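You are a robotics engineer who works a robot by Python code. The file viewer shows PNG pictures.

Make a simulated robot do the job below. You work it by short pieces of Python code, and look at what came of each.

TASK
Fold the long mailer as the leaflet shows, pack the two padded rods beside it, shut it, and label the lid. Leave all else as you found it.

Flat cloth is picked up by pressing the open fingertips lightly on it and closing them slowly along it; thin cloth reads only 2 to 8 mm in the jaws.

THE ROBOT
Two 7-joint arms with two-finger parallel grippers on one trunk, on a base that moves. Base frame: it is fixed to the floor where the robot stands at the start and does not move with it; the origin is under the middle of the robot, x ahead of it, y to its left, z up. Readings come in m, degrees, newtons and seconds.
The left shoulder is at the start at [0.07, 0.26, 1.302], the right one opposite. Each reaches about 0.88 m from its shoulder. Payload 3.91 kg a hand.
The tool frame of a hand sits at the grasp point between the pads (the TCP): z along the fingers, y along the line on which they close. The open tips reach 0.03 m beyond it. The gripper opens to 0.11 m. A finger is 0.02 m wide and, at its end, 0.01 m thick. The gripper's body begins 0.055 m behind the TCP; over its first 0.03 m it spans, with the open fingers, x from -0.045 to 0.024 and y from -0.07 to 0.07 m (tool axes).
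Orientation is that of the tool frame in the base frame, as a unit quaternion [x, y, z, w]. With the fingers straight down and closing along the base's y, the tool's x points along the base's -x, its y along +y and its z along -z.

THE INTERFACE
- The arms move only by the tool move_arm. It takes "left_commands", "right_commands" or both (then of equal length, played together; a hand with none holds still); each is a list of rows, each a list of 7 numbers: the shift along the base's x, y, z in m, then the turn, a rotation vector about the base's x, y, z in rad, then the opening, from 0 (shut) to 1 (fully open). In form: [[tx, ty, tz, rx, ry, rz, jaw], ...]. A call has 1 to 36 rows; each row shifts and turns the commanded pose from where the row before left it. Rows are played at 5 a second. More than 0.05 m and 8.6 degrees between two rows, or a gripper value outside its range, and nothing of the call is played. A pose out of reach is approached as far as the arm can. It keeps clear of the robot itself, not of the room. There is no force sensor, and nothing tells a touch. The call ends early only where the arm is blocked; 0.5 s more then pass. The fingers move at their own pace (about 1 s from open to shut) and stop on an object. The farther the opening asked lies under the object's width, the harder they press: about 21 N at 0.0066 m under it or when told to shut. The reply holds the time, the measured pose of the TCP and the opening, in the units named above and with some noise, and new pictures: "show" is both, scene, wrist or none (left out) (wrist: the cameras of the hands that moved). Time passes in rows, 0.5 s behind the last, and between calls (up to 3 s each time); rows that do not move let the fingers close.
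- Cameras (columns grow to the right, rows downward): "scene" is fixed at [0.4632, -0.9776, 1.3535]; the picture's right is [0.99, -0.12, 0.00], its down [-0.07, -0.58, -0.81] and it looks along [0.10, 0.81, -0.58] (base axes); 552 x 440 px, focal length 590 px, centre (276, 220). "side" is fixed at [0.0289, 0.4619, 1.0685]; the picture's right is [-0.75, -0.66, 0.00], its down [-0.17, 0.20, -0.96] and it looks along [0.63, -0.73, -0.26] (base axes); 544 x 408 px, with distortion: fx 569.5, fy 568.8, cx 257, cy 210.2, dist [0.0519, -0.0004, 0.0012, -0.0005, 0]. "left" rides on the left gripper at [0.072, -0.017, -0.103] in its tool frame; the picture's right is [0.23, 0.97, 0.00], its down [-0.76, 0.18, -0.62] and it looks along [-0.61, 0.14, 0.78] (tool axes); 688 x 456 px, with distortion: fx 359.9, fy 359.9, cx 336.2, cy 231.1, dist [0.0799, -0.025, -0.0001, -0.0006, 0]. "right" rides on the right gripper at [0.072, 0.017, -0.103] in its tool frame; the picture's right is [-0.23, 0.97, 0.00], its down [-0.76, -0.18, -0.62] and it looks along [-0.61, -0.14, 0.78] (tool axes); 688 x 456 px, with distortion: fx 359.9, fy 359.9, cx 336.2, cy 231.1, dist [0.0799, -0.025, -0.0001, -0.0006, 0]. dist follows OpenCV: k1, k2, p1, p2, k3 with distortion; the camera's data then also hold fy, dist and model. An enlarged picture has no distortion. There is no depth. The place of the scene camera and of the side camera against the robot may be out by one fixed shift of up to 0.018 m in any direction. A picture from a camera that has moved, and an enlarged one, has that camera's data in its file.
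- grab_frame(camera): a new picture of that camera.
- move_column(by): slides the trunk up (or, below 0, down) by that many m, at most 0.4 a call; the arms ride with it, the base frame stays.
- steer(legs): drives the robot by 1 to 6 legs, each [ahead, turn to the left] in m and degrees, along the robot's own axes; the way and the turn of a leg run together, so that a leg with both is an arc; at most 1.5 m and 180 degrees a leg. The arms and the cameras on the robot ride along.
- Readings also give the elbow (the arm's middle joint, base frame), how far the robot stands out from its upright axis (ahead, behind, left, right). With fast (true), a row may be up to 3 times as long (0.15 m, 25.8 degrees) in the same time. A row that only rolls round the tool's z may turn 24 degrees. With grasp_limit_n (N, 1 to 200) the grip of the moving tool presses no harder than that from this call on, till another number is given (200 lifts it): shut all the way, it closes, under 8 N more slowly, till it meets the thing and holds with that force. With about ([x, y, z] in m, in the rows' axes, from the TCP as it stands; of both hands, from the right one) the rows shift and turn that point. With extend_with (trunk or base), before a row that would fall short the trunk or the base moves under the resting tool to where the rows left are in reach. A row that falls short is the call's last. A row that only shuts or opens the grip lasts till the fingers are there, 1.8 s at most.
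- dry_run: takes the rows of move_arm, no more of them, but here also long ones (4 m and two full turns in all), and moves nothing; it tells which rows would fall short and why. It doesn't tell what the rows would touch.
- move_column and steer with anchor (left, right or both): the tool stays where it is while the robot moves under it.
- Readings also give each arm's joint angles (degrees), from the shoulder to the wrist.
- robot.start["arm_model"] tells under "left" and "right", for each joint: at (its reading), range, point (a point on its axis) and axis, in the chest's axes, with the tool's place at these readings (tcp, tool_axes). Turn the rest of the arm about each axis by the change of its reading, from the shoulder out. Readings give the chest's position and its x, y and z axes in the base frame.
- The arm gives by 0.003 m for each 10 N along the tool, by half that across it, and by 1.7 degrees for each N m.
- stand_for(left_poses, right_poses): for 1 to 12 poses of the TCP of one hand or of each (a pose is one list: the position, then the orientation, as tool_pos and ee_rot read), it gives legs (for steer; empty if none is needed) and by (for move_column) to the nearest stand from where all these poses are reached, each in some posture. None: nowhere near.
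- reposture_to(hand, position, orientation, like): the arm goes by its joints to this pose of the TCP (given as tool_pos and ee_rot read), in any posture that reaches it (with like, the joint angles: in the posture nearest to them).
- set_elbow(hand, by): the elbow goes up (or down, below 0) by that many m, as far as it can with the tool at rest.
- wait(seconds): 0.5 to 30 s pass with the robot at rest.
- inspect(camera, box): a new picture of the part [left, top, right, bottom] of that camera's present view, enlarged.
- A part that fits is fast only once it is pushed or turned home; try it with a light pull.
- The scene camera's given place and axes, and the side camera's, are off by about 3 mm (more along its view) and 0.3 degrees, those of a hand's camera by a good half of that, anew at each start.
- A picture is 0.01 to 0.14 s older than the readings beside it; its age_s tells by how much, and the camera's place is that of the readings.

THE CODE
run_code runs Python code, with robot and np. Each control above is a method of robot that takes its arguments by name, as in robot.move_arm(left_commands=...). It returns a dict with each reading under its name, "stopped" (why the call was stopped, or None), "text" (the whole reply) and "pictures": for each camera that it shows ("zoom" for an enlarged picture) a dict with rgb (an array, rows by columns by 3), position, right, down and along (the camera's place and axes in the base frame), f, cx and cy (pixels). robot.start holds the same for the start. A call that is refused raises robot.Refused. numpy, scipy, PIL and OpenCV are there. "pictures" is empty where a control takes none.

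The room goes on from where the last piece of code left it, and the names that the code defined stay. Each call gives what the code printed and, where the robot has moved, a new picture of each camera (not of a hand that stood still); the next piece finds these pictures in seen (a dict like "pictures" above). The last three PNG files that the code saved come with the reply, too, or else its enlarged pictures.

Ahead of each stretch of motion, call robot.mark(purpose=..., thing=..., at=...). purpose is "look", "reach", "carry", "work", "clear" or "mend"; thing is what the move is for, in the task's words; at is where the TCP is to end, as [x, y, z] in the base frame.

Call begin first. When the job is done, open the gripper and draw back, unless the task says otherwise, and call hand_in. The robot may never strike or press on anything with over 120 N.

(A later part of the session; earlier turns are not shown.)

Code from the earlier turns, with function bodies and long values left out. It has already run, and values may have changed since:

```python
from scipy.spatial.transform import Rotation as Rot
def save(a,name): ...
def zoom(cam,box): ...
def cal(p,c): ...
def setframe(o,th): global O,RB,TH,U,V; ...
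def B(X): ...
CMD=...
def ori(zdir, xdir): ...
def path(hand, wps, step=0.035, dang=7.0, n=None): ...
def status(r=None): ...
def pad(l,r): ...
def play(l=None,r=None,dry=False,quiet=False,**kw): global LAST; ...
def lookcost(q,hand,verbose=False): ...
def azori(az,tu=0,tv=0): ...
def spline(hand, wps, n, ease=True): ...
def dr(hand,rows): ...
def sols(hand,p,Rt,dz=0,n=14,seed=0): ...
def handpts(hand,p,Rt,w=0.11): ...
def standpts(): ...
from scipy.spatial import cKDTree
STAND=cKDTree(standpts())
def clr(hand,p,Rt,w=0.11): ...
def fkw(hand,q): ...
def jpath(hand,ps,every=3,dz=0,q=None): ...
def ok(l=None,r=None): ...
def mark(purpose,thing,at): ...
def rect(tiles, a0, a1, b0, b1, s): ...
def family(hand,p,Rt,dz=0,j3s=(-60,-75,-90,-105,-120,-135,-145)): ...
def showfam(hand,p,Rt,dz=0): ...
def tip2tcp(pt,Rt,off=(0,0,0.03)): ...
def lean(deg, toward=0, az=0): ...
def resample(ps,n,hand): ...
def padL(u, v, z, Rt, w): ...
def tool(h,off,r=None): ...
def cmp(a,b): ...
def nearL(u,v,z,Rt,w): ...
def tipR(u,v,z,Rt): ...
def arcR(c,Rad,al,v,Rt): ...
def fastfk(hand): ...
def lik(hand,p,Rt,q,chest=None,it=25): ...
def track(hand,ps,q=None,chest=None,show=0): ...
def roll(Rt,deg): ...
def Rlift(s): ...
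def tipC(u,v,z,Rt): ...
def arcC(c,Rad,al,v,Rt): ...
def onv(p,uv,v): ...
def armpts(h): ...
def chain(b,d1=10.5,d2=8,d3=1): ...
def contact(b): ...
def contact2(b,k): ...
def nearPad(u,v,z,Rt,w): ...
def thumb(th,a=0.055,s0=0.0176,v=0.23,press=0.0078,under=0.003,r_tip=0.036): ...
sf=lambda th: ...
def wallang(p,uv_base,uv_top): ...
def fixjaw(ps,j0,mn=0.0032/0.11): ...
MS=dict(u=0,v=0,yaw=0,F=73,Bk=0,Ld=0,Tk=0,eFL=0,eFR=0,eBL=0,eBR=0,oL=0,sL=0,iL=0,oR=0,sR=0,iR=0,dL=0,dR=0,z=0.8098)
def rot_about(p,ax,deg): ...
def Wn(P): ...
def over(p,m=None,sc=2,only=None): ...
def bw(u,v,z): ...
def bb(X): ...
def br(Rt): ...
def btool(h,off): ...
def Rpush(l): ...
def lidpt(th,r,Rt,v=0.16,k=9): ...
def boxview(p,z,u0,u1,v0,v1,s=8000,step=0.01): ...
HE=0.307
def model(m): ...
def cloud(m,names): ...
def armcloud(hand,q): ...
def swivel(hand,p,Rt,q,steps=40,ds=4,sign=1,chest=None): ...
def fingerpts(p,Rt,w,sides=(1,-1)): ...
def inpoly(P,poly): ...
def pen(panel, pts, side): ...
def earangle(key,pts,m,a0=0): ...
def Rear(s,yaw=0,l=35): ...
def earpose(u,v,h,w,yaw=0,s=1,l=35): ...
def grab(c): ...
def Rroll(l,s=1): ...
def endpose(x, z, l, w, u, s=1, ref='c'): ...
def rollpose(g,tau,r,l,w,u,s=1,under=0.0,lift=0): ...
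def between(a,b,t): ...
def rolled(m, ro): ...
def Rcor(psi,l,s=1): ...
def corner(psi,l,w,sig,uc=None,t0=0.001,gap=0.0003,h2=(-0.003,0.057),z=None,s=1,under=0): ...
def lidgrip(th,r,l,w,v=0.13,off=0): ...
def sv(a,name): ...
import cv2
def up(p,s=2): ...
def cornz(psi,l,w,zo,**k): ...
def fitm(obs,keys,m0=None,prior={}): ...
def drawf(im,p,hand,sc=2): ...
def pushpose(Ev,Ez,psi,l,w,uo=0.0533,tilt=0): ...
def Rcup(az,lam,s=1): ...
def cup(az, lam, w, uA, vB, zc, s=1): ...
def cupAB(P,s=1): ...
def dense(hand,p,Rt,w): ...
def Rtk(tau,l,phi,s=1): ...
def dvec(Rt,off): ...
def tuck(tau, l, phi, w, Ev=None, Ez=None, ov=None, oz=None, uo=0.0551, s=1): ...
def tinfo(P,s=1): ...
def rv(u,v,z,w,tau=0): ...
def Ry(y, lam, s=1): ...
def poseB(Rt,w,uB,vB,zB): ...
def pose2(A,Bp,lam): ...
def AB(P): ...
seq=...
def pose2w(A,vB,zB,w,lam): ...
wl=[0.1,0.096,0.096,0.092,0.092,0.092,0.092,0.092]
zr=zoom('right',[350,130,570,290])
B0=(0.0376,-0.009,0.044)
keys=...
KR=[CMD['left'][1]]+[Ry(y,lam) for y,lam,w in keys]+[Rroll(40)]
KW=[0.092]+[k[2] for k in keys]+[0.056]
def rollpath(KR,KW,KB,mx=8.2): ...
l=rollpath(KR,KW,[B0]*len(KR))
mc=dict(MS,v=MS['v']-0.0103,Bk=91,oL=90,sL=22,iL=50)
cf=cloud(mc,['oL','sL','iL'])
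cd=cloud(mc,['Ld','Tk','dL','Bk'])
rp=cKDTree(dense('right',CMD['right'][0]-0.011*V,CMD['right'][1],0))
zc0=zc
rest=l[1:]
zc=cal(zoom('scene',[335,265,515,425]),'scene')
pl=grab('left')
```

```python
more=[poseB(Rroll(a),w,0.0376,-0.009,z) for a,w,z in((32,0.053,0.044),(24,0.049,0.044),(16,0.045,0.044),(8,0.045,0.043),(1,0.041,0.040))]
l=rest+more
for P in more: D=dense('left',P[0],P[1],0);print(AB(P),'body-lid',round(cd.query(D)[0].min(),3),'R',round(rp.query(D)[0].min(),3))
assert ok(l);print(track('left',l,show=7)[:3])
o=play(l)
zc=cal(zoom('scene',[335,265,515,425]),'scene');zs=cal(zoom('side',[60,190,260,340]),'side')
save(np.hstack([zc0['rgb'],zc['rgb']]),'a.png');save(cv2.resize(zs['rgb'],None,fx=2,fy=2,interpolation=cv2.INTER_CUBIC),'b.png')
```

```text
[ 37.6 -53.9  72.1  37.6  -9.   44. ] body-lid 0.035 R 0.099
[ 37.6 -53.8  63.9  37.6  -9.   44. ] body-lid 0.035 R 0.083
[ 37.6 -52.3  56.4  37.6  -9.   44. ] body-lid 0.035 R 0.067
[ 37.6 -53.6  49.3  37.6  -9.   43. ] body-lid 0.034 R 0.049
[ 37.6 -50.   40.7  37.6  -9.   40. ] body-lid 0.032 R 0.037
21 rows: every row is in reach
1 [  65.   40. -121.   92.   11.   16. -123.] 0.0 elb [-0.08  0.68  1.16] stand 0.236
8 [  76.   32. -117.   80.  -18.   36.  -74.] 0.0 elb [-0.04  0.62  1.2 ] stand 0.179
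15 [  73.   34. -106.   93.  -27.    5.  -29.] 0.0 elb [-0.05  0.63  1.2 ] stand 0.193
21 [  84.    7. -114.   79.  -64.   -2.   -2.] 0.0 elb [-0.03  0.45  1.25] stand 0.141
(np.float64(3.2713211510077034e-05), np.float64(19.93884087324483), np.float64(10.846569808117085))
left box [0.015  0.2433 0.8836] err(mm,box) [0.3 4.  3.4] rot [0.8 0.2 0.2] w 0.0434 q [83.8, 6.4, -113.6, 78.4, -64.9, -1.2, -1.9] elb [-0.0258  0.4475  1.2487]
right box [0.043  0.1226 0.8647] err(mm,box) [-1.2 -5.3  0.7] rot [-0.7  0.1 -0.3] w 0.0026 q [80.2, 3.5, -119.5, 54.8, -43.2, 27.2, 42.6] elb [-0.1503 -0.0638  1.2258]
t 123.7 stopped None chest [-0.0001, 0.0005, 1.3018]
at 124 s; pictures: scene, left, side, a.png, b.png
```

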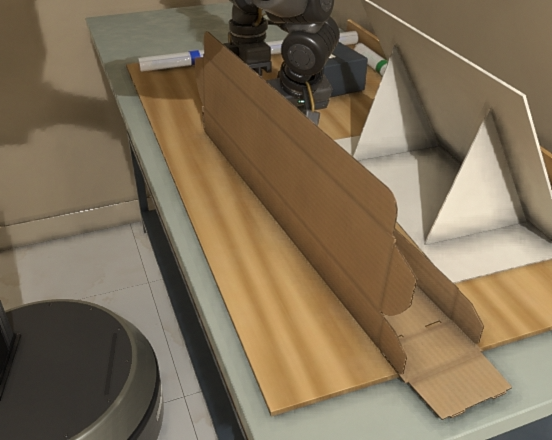

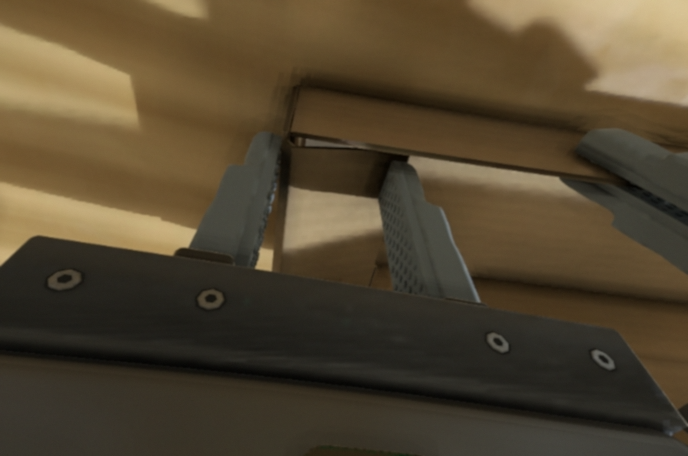

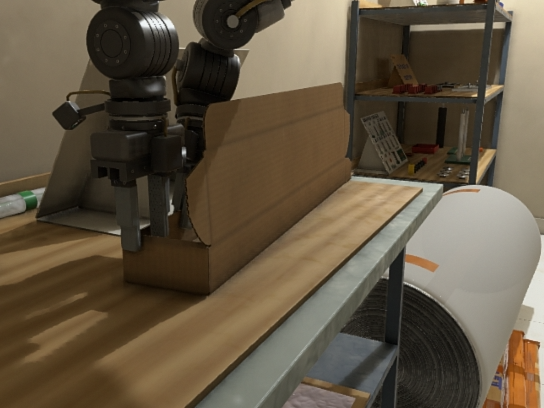

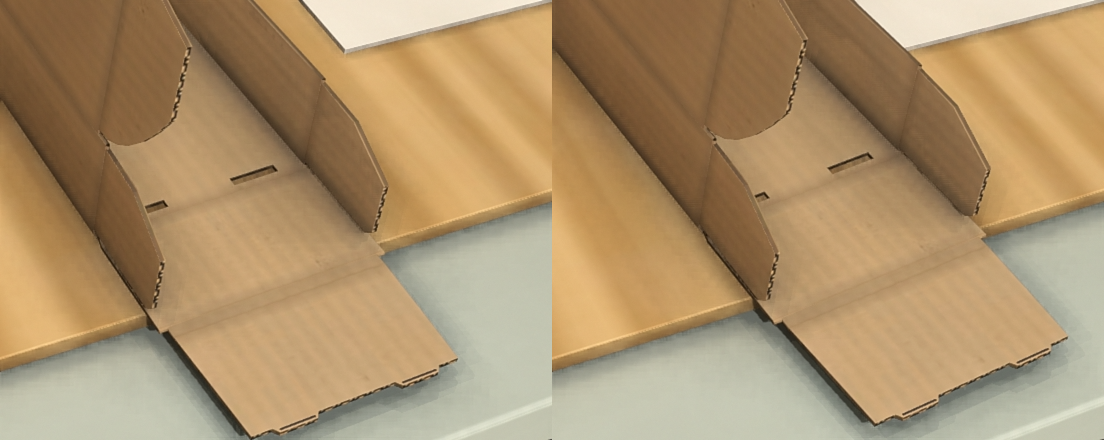

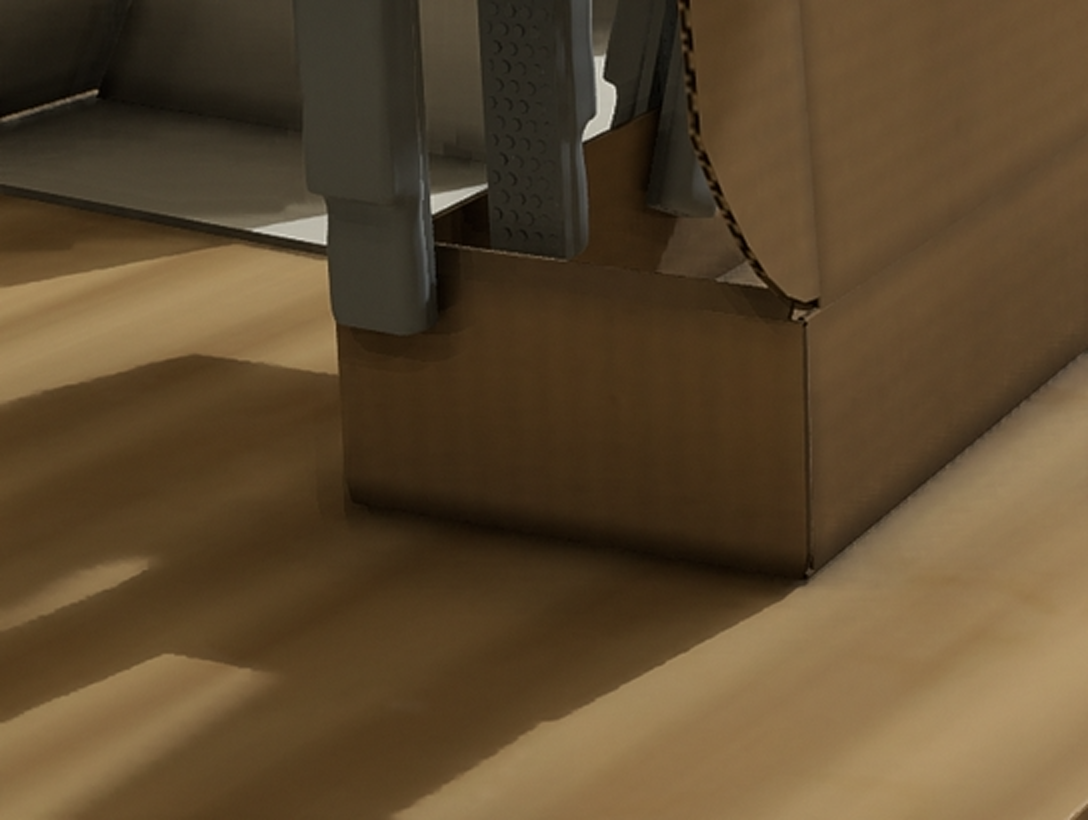

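```python
zl=zoom('left',[250,70,450,230]);save(cv2.resize(zl['rgb'],None,fx=2,fy=2,interpolation=cv2.INTER_CUBIC),'a.png')
t=0.0013
obs=[(zc,(276,166),'slotR1',0,t),(zc,(317,152),'slotR1',1,t),(zc,(321,158),'slotR1',2,t),(zc,(280,172),'slotR1',3,t),(zc,(516,337),'iR',2,t),(zc,(326,422),'iR',11,t),(zc,(368,66),'F',1),(zc,(163,141),'Bk',0),
(zs,(404,286),'oL',0),(zs,(176,249),'oL',1),(zs,(401,161),'oL',3),(zs,(405,157),'Bk',3)]
r_=fitm(obs,['u','v','z','yaw','roll','pitch','F','Bk','oL'],dict(MS,roll=0,pitch=0),prior=dict(z=0.3,roll=0.3,pitch=0.3))
m=dict(MS,**r_);m.update(sL=35,iL=80);M_=model(m)
print('corner',np.round(bb(Wn(M_['bot'][2])[0])-[0,HE,0.8098],4),'back',np.round(bb(Wn(M_['bot'][3])[0])-[0,HE,0.8098],4))
save(drawf(over(zl,m),zl,'left'),'b.png')
```

```text
{'u': 0.0072, 'v': -0.0456, 'z': 0.8103, 'yaw': 6.1131, 'roll': 0.5165, 'pitch': 0.2604, 'F': 91.0074, 'Bk': 89.8218, 'oL': 89.2298} res [0.4 0.6 0.3 1.  0.7 0.3 0.3 0.4 0.4 0.4 0.1 0.5]
corner [ 0.0428 -0.0034  0.0014] back [-0.0645 -0.0111  0.0024]
at 124 s; pictures: a.png, b.png
```

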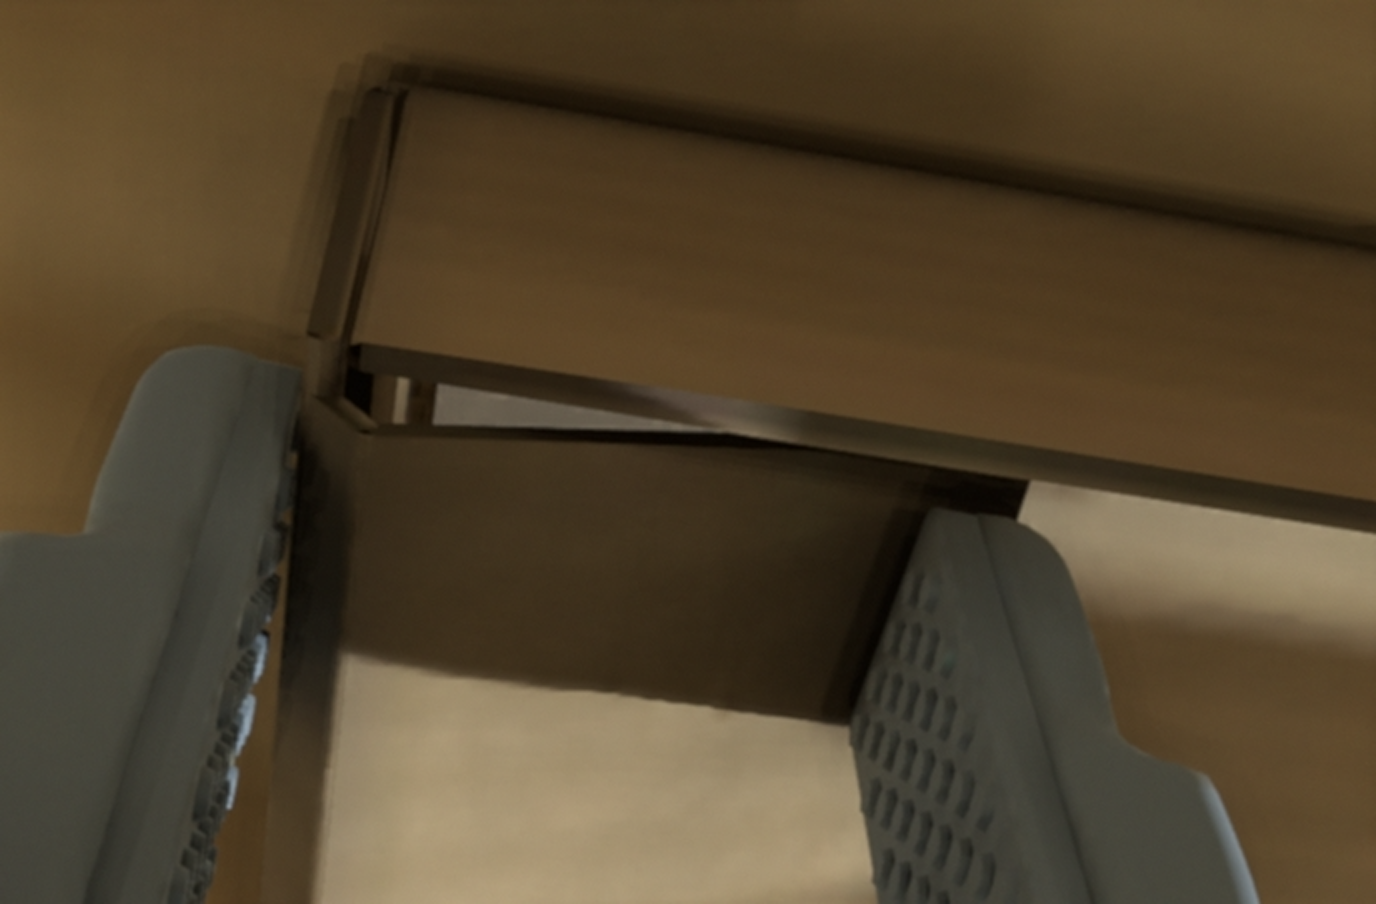

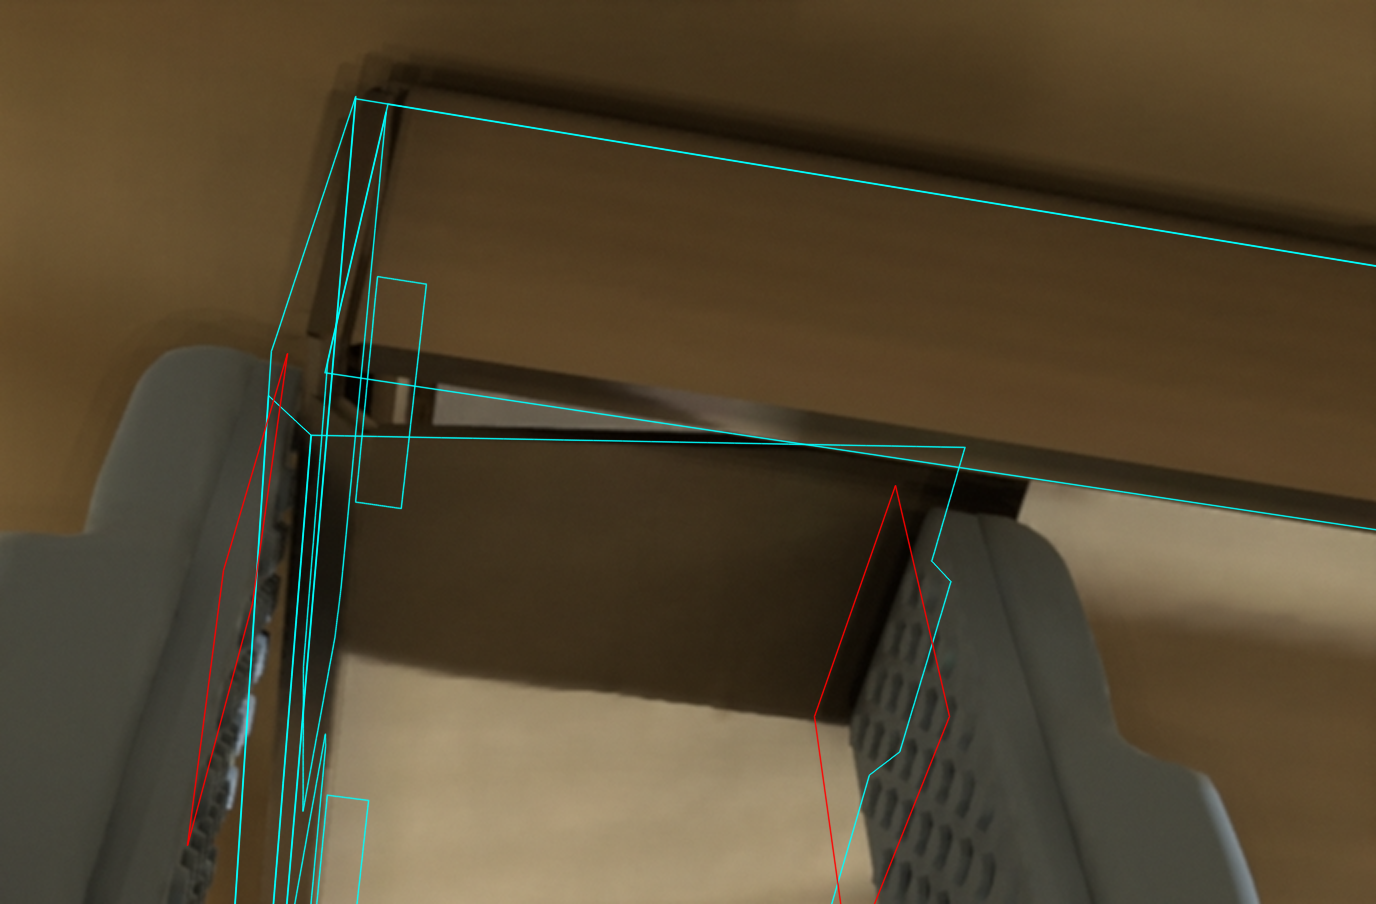

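```python
MS.update(u=0.0072,v=-0.0456,yaw=6.11,F=91,Bk=90,oL=90,sL=90,iL=90)
print(AB(CMD['left']))
tab=[(0.037,0.0365,-0.0052,0.0472),(0.033,0.0315,-0.0052,0.0462),(0.029,0.027,-0.005,0.0452),(0.025,0.0238,-0.0045,0.0445),(0.021,0.0213,-0.0035,0.044),(0.017,0.0194,-0.002,0.044),(0.013,0.017,0.0,0.044),(0.009,0.016,0.002,0.044),(0.005,0.0145,0.002,0.044),(0.0,0.013,0.0003,0.044)]
R0=CMD['left'][1]
l=[poseB(between(R0,Rroll(0),min(1,(i+1)/3)),w,u,v,z) for i,(w,z,v,u) in enumerate(tab)]
l.append(l[-1])
assert ok(l)
mark('work','long mailer: press the left inner wall out against the ears',l[-1][0])
o=play(l)
zl=zoom('left',[240,70,440,230]);zr=zoom('right',[350,130,570,290]);zs=cal(zoom('side',[100,210,240,315]),'side')
save(cv2.resize(zl['rgb'],None,fx=2,fy=2,interpolation=cv2.INTER_CUBIC),'a.png');save(cv2.resize(zs['rgb'],None,fx=2,fy=2,interpolation=cv2.INTER_CUBIC),'b.png');save(cv2.resize(zr['rgb'],None,fx=2,fy=2,interpolation=cv2.INTER_CUBIC),'c.png')
```

```text
[ 45.2 -46.1  40.7  48.2  -5.2  40. ]
11 rows: every row is in reach
left box [0.0105 0.2594 0.859 ] err(mm,box) [ 1.2 -4.3  6.2] rot [-0.  -0.1  0.1] w 0.0072 q [81.1, 8.9, -113.9, 79.6, -63.5, -4.3, 0.6] elb [-0.0269  0.467   1.2334]
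right box [0.0433 0.1232 0.8649] err(mm,box) [-1.  -4.7  0.9] rot [-0.6 -0.1 -0.1] w 0.0026 q [80.2, 3.2, -119.5, 54.7, -43.2, 27.4, 42.5] elb [-0.1497 -0.0657  1.2228]
t 125.9 stopped None chest [-0.0009, -0.0011, 1.3021]
at 126 s; pictures: scene, left, side, a.png, b.png, c.png
```

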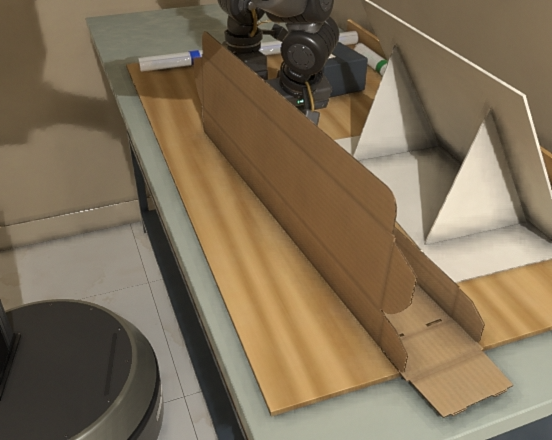

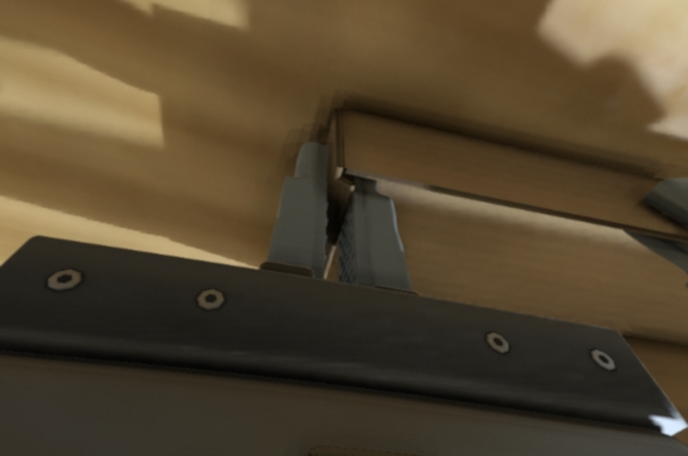

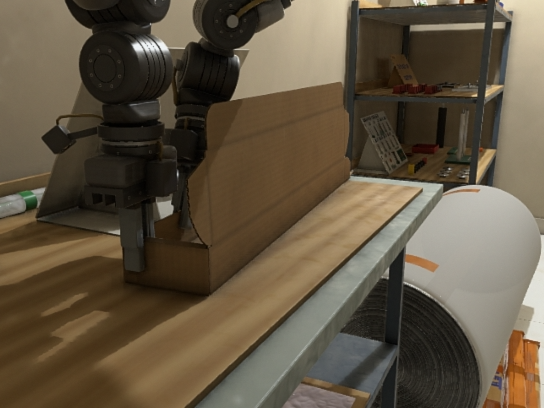

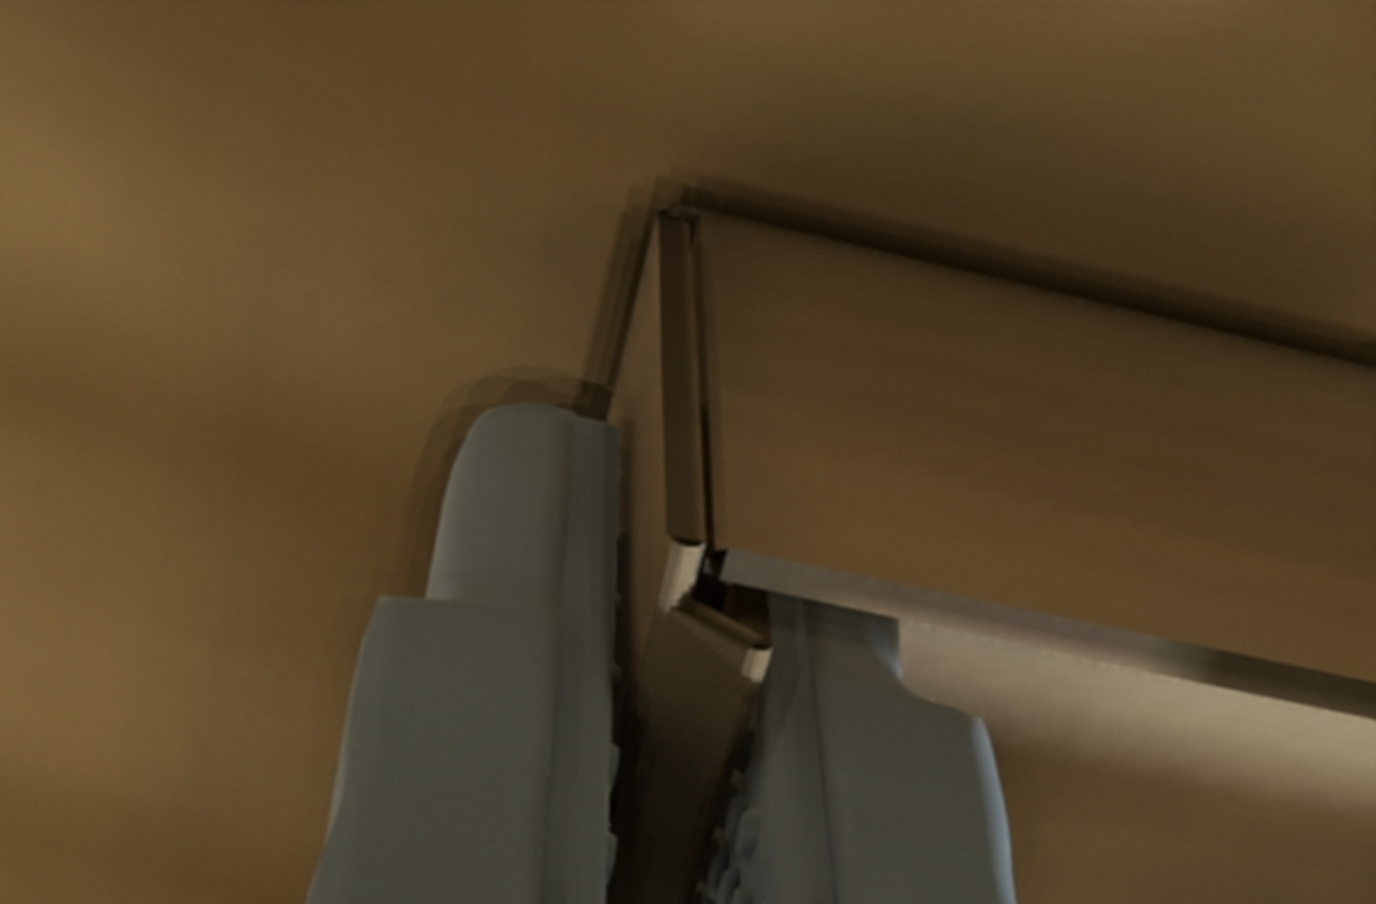

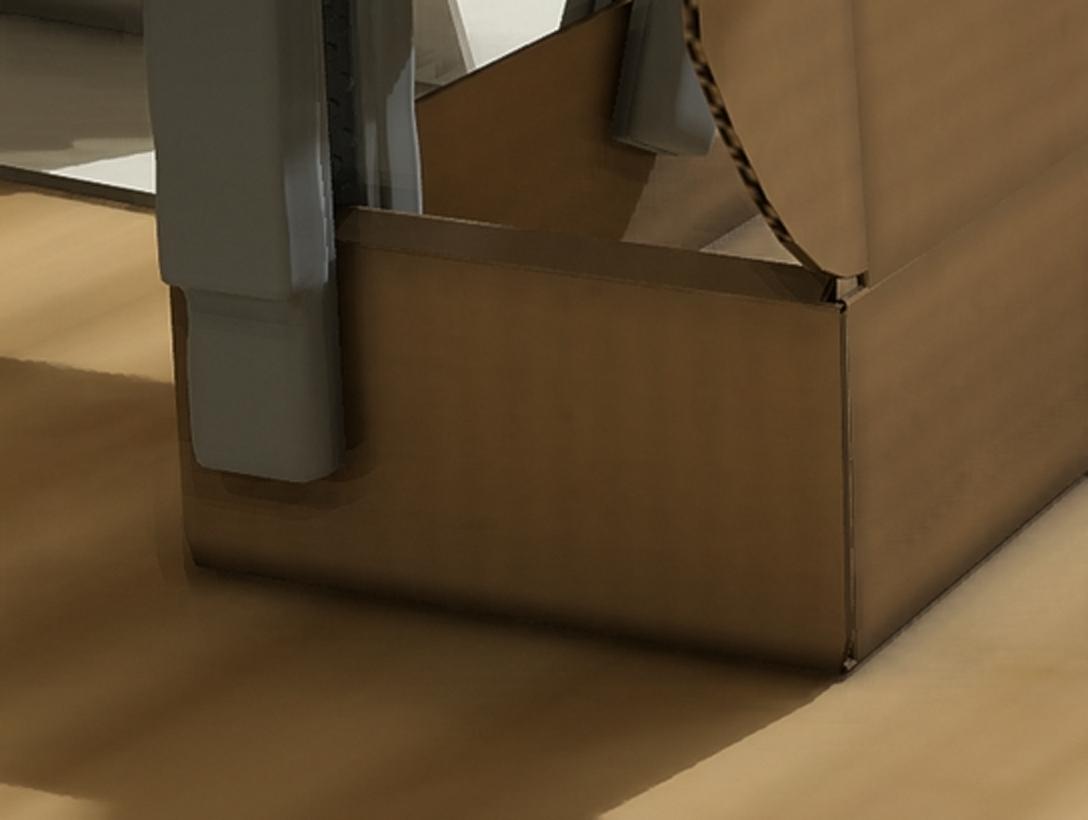

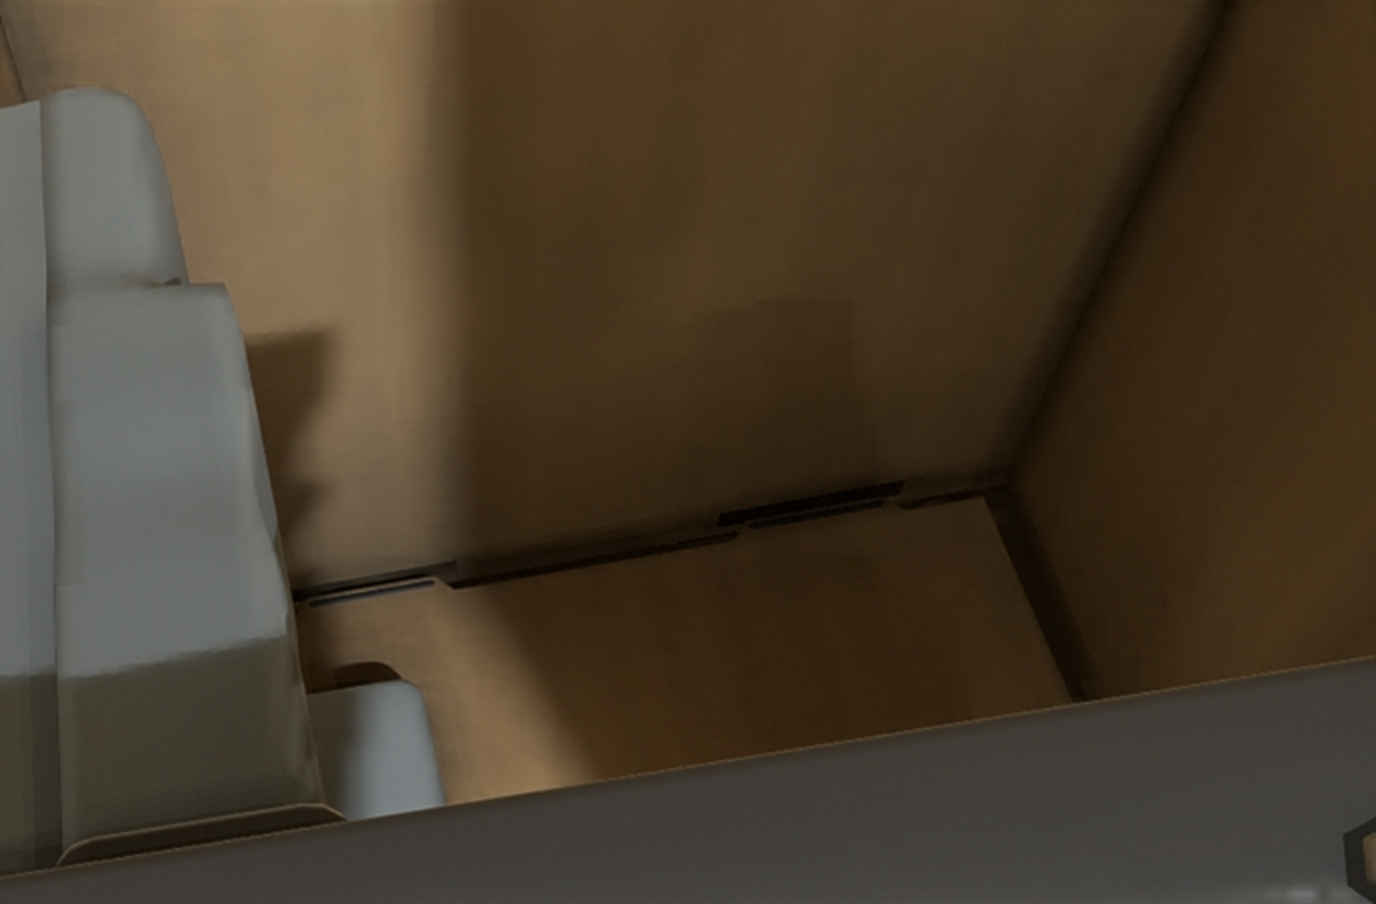

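```python
zl0,zr0=zl,zr
print('tip',np.round(btool('left',[0,0,0.03])-[0,HE,0.8098],4))
l=path('left',[endpose(-0.0015,0.012,-4,0,0.035)+(2,),endpose(-0.0015,-0.001,-4,0,0.035)+(4,)])
assert ok(l)
mark('work','long mailer: press the left inner wall down, tabs into the slots',l[-1][0])
o=play(l)
print('tip',np.round(btool('left',[0,0,0.03])-[0,HE,0.8098],4))
zl=zoom('left',[300,140,400,230]);zr=zoom('right',[380,180,540,270]);zs=cal(zoom('side',[100,210,240,315]),'side')
save(cv2.resize(zl['rgb'],None,fx=2,fy=2,interpolation=cv2.INTER_CUBIC),'a.png');save(cv2.resize(zs['rgb'],None,fx=2,fy=2,interpolation=cv2.INTER_CUBIC),'b.png');save(cv2.resize(zr['rgb'],None,fx=2,fy=2,interpolation=cv2.INTER_CUBIC),'c.png')
```

```text
tip [ 0.0358 -0.0041  0.0192]
6 rows: every row is in reach
left box [0.0105 0.2595 0.8483] err(mm,box) [ 0.8 -0.3  9.6] rot [-1.4 -0.4  0.2] w 0.0087 q [80.1, 6.0, -115.1, 75.2, -65.0, -3.2, -0.1] elb [-0.0342  0.4493  1.2233]
right box [0.0431 0.1231 0.8646] err(mm,box) [-1.1 -4.8  0.6] rot [-0.4  0.1 -0.2] w 0.0026 q [80.1, 3.4, -119.5, 54.6, -43.0, 27.5, 42.4] elb [-0.1463 -0.0634  1.2213]
t 127.5 stopped None chest [-0.0016, -0.001, 1.3015]
tip [ 0.0359 -0.0027  0.0085]
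at 128 s; pictures: scene, left, side, a.png, b.png, c.png
```

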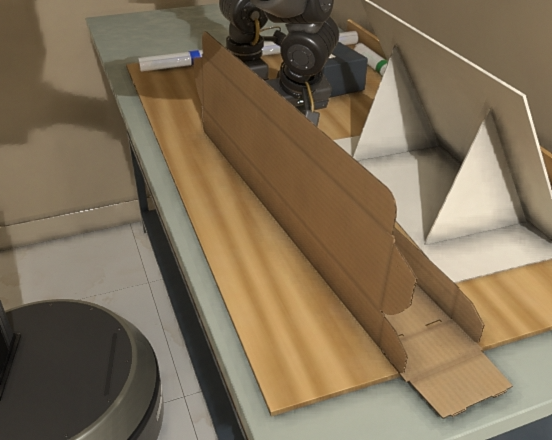

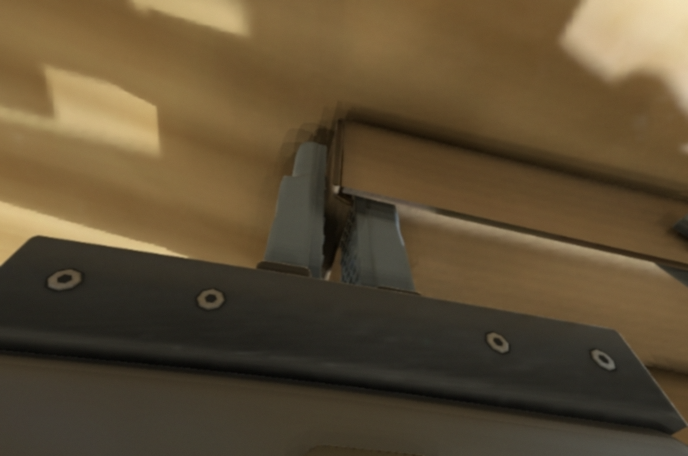

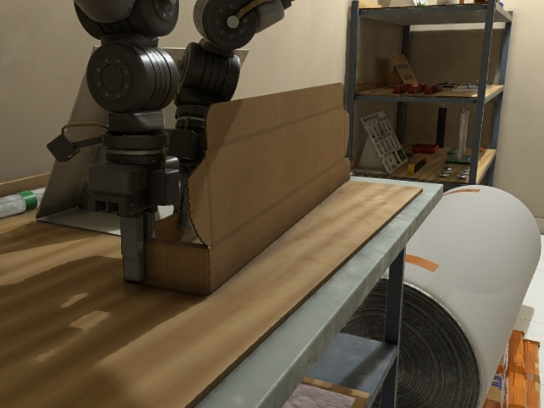

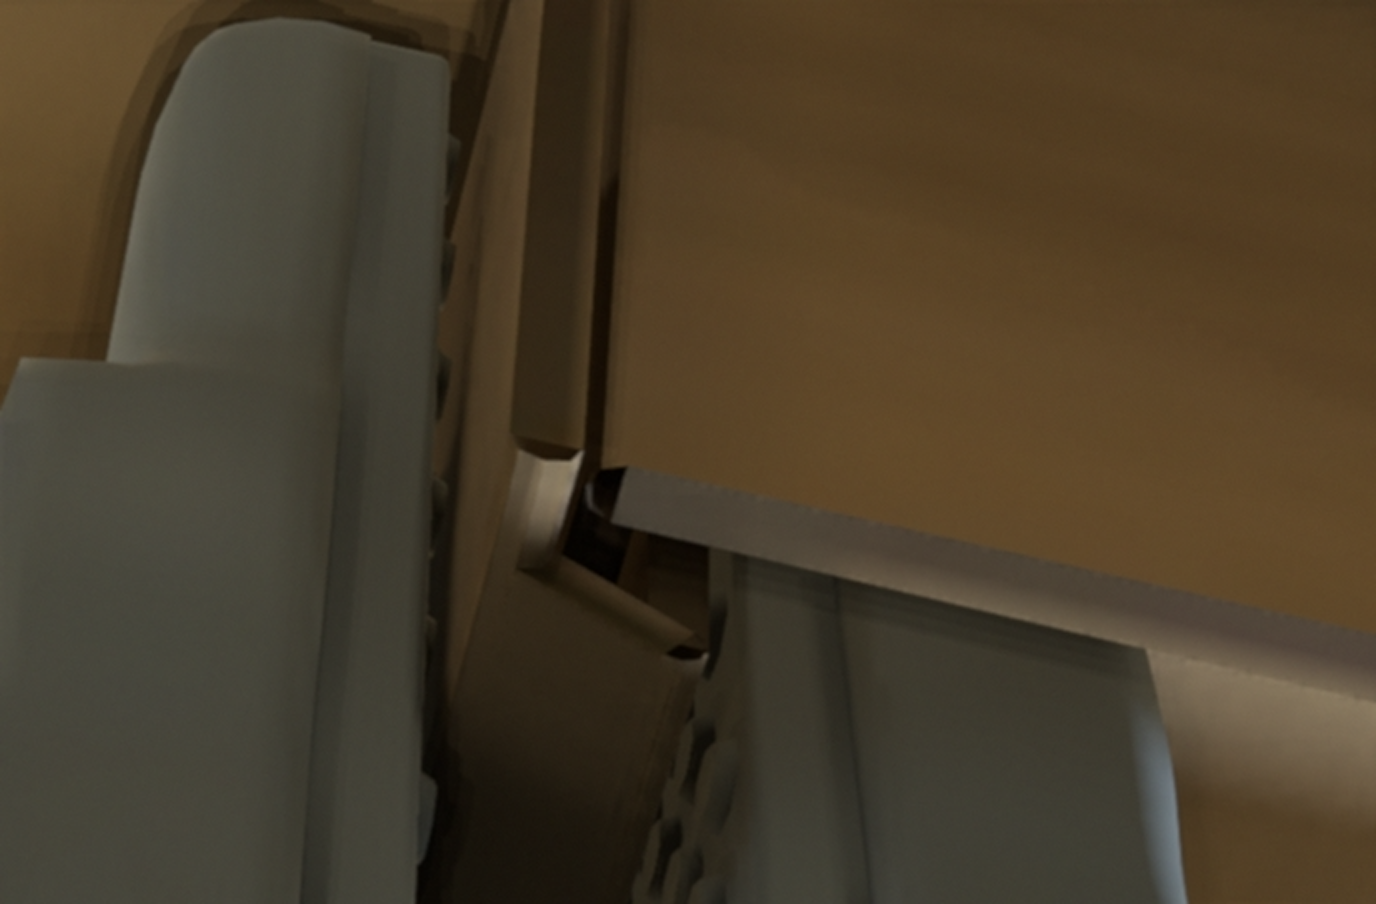

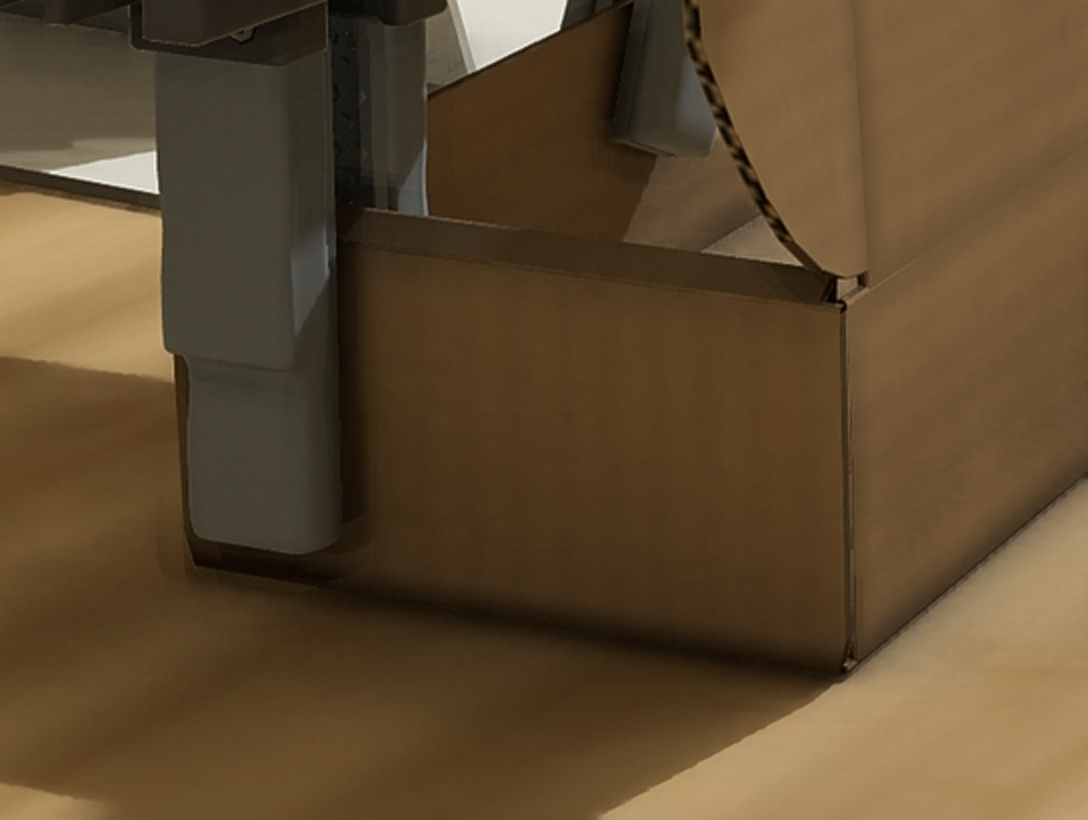

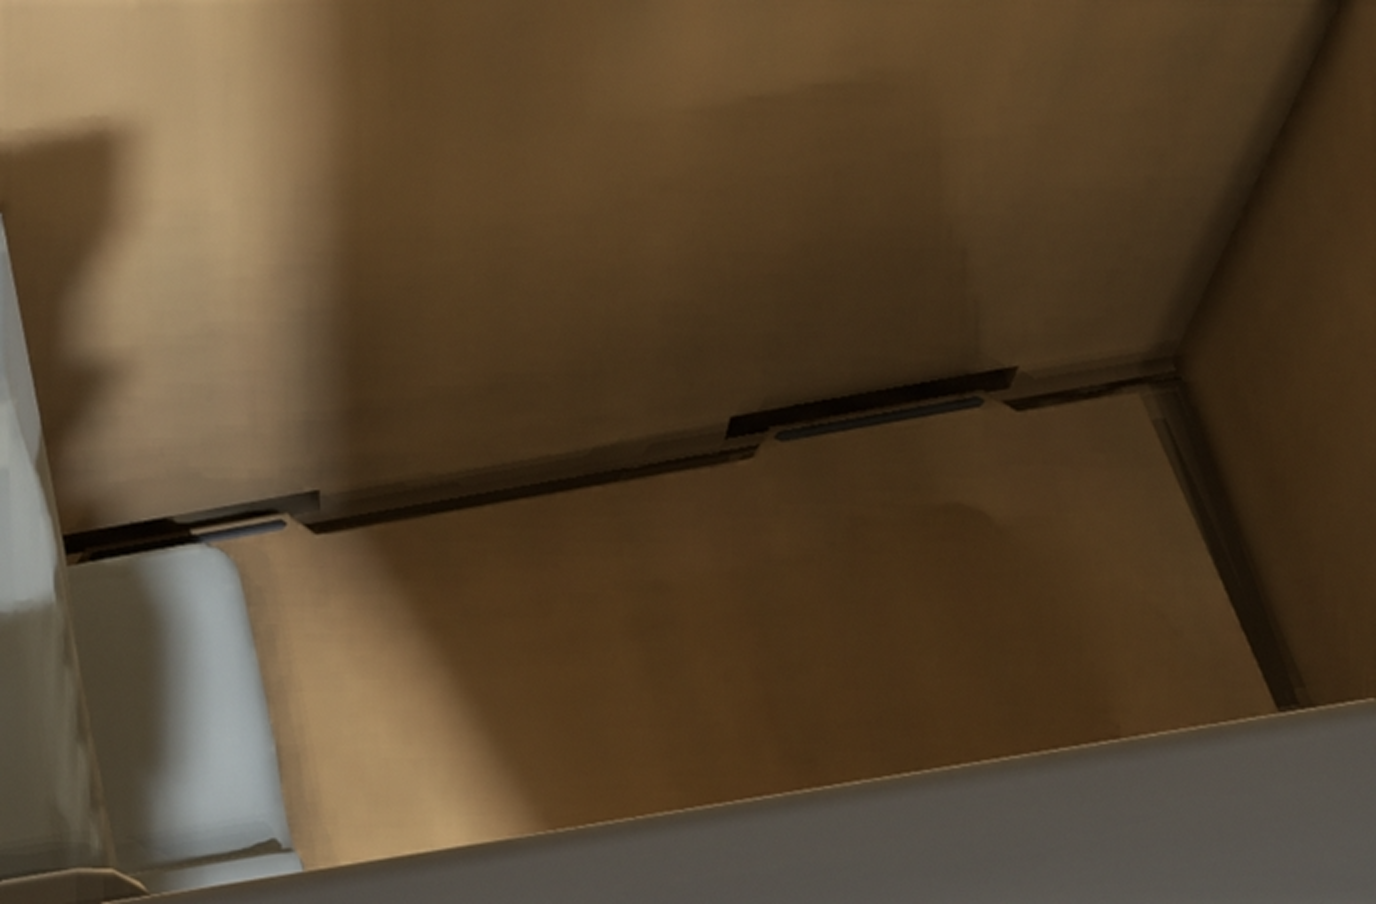

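```python
def Rq(th,l=0,s=1):
    a=np.radians(th);return br(ori([-np.sin(a),-s*np.tan(np.radians(l)),-np.cos(a)],[np.cos(a),0,-np.sin(a)]))
def qpose(th,u,z,vin,w,l=-3,s=1):
    # inner pad's tip centre at (u, vin outboard of the end hinge, z)
    Rt=Rq(th,l,s);k=1 if dvec(Rt,[0,1,0])[1]*s<0 else -1
    return (tip2tcp(bw(u,s*(HE+vin),0.8098+z),Rt,(0,k*w/2,0.03)),Rt,w/0.11)
def palm(P,s=1): return np.round(bb(P[0]+P[1].apply([0.024,0,-0.055]))-[0,s*HE,0.8098],4)
wp=[qpose(0,0.036,0.010,-0.0062,0.018,-3.5)]+[qpose(th,u,z,-0.0062,0.018) for th,u,z in((7.5,0.028,0.0105),(15,0.018,0.011),(22.5,0.008,0.012),(30,-0.003,0.013),(37.5,-0.014,0.015),(45,-0.026,0.023),(52,-0.038,0.032))]
l=path('left',[wp[0]+(2,)]+[w+(1,) for w in wp[1:]])
clb=cloud(dict(MS,F=91,Bk=90),['Ld','Tk','dL','Bk','F']);rp=cKDTree(np.r_[dense('right',*CMD['right'][:2],0),fingerpts(*CMD['right'][:2],0.003)])
for P in l+[qpose(52,-0.038,0.02,-0.0062,0.01)]:
    D=dense('left',P[0],P[1],0);T=np.array([B(x) for x in D]);nd=T[(T[:,0]>0.135)&(T[:,1]>0.3)]
    print(palm(P),'fing-box',round(clb.query(fingerpts(P[0],P[1],P[2]*0.11))[0].min(),3),'body-box',round(clb.query(D)[0].min(),3),'R',round(rp.query(D)[0].min(),3),'minz',round(D[:,2].min()-0.8085,3),'disp',round(nd[:,2].min(),3) if len(nd) else None,'stand',round(STAND.query(D)[0].min(),3))
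l2=l+[qpose(52,-0.038,0.008,-0.0062,0.0)]
print(ok(l2));print(track('left',l2,show=2)[:3])
```

```text
[ 0.0595 -0.0049  0.0896] fing-box 0.008 body-box 0.033 R 0.044 minz 0.086 disp None stand 0.145
[ 0.06   -0.0024  0.0954] fing-box 0.007 body-box 0.039 R 0.047 minz 0.092 disp None stand 0.147
[ 0.0629 -0.0017  0.092 ] fing-box 0.009 body-box 0.038 R 0.047 minz 0.089 disp None stand 0.13
[ 0.0633 -0.0017  0.0872] fing-box 0.013 body-box 0.033 R 0.047 minz 0.084 disp None stand 0.116
[ 0.0628 -0.0017  0.0817] fing-box 0.016 body-box 0.028 R 0.047 minz 0.079 disp None stand 0.105
[ 0.0605 -0.0017  0.0749] fing-box 0.019 body-box 0.02 R 0.047 minz 0.072 disp None stand 0.1
[ 0.057  -0.0017  0.0681] fing-box 0.021 body-box 0.013 R 0.047 minz 0.056 disp 1.007 stand 0.098
[ 0.0513 -0.0017  0.0664] fing-box 0.021 body-box 0.011 R 0.047 minz 0.044 disp 0.978 stand 0.097
[ 0.044  -0.0017  0.0656] fing-box 0.01 body-box 0.014 R 0.047 minz 0.033 disp 0.962 stand 0.097
[ 0.0439 -0.0057  0.0535] fing-box 0.01 body-box 0.005 R 0.043 minz 0.021 disp 0.973 stand 0.097
10 rows: left hand would fall short: row 9, 10 (row 9: joint 3 at its end (1 is at the shoulder); short by 0.011 m and 7.0 degrees; another posture of the arm reaches the last pose; with extend_with the robot looks for a place from which the rows are in reach)
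False
1 [  80.    5. -116.   74.  -66.   -3.   -1.] 0.0001 elb [-0.04  0.45  1.22] stand 0.145
3 [  80.    6. -114.   70.  -66.    6.   -5.] 0.0 elb [-0.03  0.45  1.22] stand 0.131
5 [  78.    2. -117.   55.  -70.   26.  -17.] 0.0 elb [-0.04  0.42  1.21] stand 0.112
7 [  75.  -10. -139.   31.  -72.   62.  -30.] 0.0 elb [-0.08  0.36  1.18] stand 0.103
9 [  75.   -8. -139.   36.  -72.   75.  -31.] 0.0278 elb [-0.07  0.37  1.19] stand 0.102
10 [  75.   -7. -139.   41.  -57.   72.  -17.] 0.0365 elb [-0.07  0.38  1.18] stand 0.102
(np.float64(0.036462050243882486), np.float64(7.937171411128787), np.float64(22.86420898966206))
at 128 s; pictures: scene, side
```

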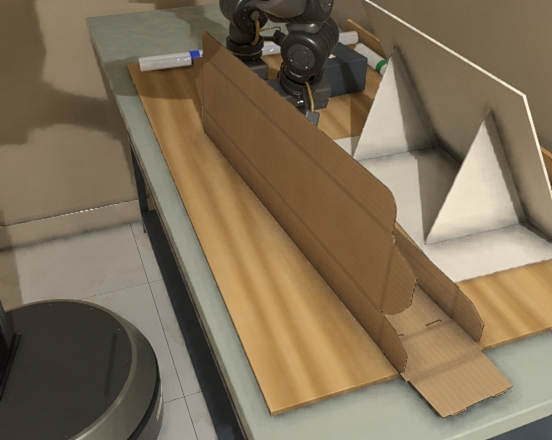

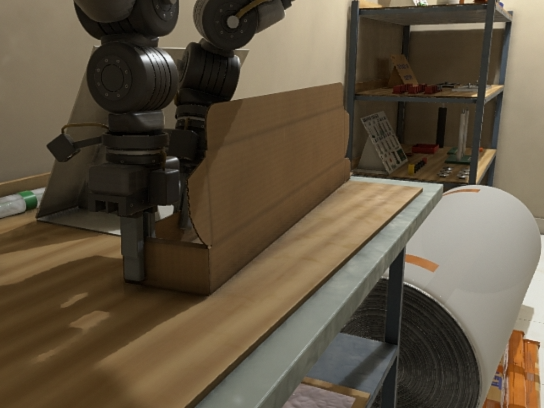

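```python
def carry(hands,m1,n,lift=0.004,dz={}):
    # move the held box from MS to m1; returns pose lists
    m0=dict(MS);out={h:[] for h in hands};loc={h:(bb(CMD[h][0]),Rot.from_rotvec([0,0,-np.radians(MS['yaw'])])*CMD[h][1]) for h in hands}
    for i in range(1,n+1):
        t=i/n;f=t*t*(3-2*t)*0.6+0.4*t
        for k in('u','v','yaw'): MS[k]=m0[k]+(m1[k]-m0[k])*f
        for h in hands: out[h].append((bw(*loc[h][0])+[0,0,dz.get(h,0)+(lift if i<n else 0)],br(loc[h][1]),CMD[h][2]))
    MS.update(m0);return out
m0=dict(MS)
for vv in(0.14,0.19):
    m1=dict(u=-0.085,v=vv,yaw=-1.0)
    c=carry(['left','right'],m1,8,dz=dict(left=0.0095))
    print(vv,ok(c['left'],c['right']));tl=track('left',c['left'],show=8);tr=track('right',c['right'],show=8);print(tl[:3],tr[:3])
    MS.update(m1)
    l=[qpose(th,u,z,-0.0062,0.018) for th,u,z in((7.5,0.028,0.0105),(15,0.018,0.011),(22.5,0.008,0.012),(30,-0.003,0.013),(37.5,-0.014,0.015),(45,-0.026,0.023),(52,-0.038,0.032),(52,-0.038,0.01))]
    print(track('left',l,q=tl[3][-1],show=3)[:3])
    D=dense('left',*l[-1][:2],0);T=np.array([B(x) for x in D]);print('max u low',T[T[:,2]<0.91][:,0].max(),'max v',T[:,1].max())
    MS.update(m0)
```

```text
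8 rows: every row is in reach
0.14 True
1 [  81.    7. -115.   78.  -66.   -3.    0.] 0.0 elb [-0.03  0.46  1.23] stand 0.155
8 [  82.   32. -120.  106.  -62.  -16.   -6.] 0.0 elb [-0.04  0.62  1.24] stand 0.315
1 [  80.    3. -118.   56.  -43.   26.   44.] 0.0 elb [-0.15 -0.06  1.22] stand 0.072
8 [  76.   -8. -111.   67.  -45.    5.   64.] 0.0 elb [-0.15  0.01  1.2 ] stand 0.166
(np.float64(4.173443156847372e-06), np.float64(18.509990717122108), np.float64(5.556051262309538)) (np.float64(5.930916579809135e-06), np.float64(14.737937380547685), np.float64(3.853445727163475))
1 [  82.   33. -120.  103.  -62.   -7.  -10.] 0.0 elb [-0.04  0.63  1.24] stand 0.307
4 [  80.   28. -121.   86.  -68.   21.  -22.] 0.0 elb [-0.03  0.6   1.23] stand 0.282
7 [  77.   18. -129.   68.  -78.   48.  -40.] 0.0001 elb [-0.03  0.54  1.2 ] stand 0.274
8 [  75.   16. -131.   63.  -77.   49.  -42.] 0.0 elb [-0.04  0.52  1.19] stand 0.279
(np.float64(5.861773643072283e-05), np.float64(6.262265511866744), np.float64(9.808118341610829))
max u low 0.07343969486646015 max v 0.5149043440667562
8 rows: every row is in reach
0.19 True
1 [  81.    8. -115.   79.  -66.   -4.    0.] 0.0 elb [-0.03  0.46  1.23] stand 0.157
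8 [  82.   40. -122.  109.  -60.  -17.  -12.] 0.0 elb [-0.05  0.67  1.25] stand 0.357
1 [  80.    2. -118.   56.  -43.   26.   45.] 0.0 elb [-0.15 -0.06  1.22] stand 0.071
8 [  75.  -16. -111.   59.  -45.    7.   65.] 0.0 elb [-0.15  0.07  1.2 ] stand 0.189
(np.float64(9.445597580561227e-06), np.float64(18.914244276446723), np.float64(6.233233185967933)) (np.float64(1.1235737918165598e-05), np.float64(7.041057169345224), np.float64(3.893661543170168))
1 [  83.   40. -122.  104.  -61.   -7.  -16.] 0.0 elb [-0.05  0.67  1.25] stand 0.352
4 [  81.   34. -123.   88.  -67.   20.  -27.] 0.0 elb [-0.04  0.63  1.23] stand 0.327
7 [  78.   24. -131.   70.  -78.   46.  -44.] 0.0 elb [-0.03  0.57  1.21] stand 0.321
8 [  75.   21. -133.   65.  -77.   47.  -46.] 0.0 elb [-0.04  0.56  1.19] stand 0.325
(np.float64(4.996077134363229e-05), np.float64(6.133269488242291), np.float64(10.129199101243133))
max u low 0.07343969486646024 max v 0.5649043440667564
at 128 s; pictures: scene, side
```

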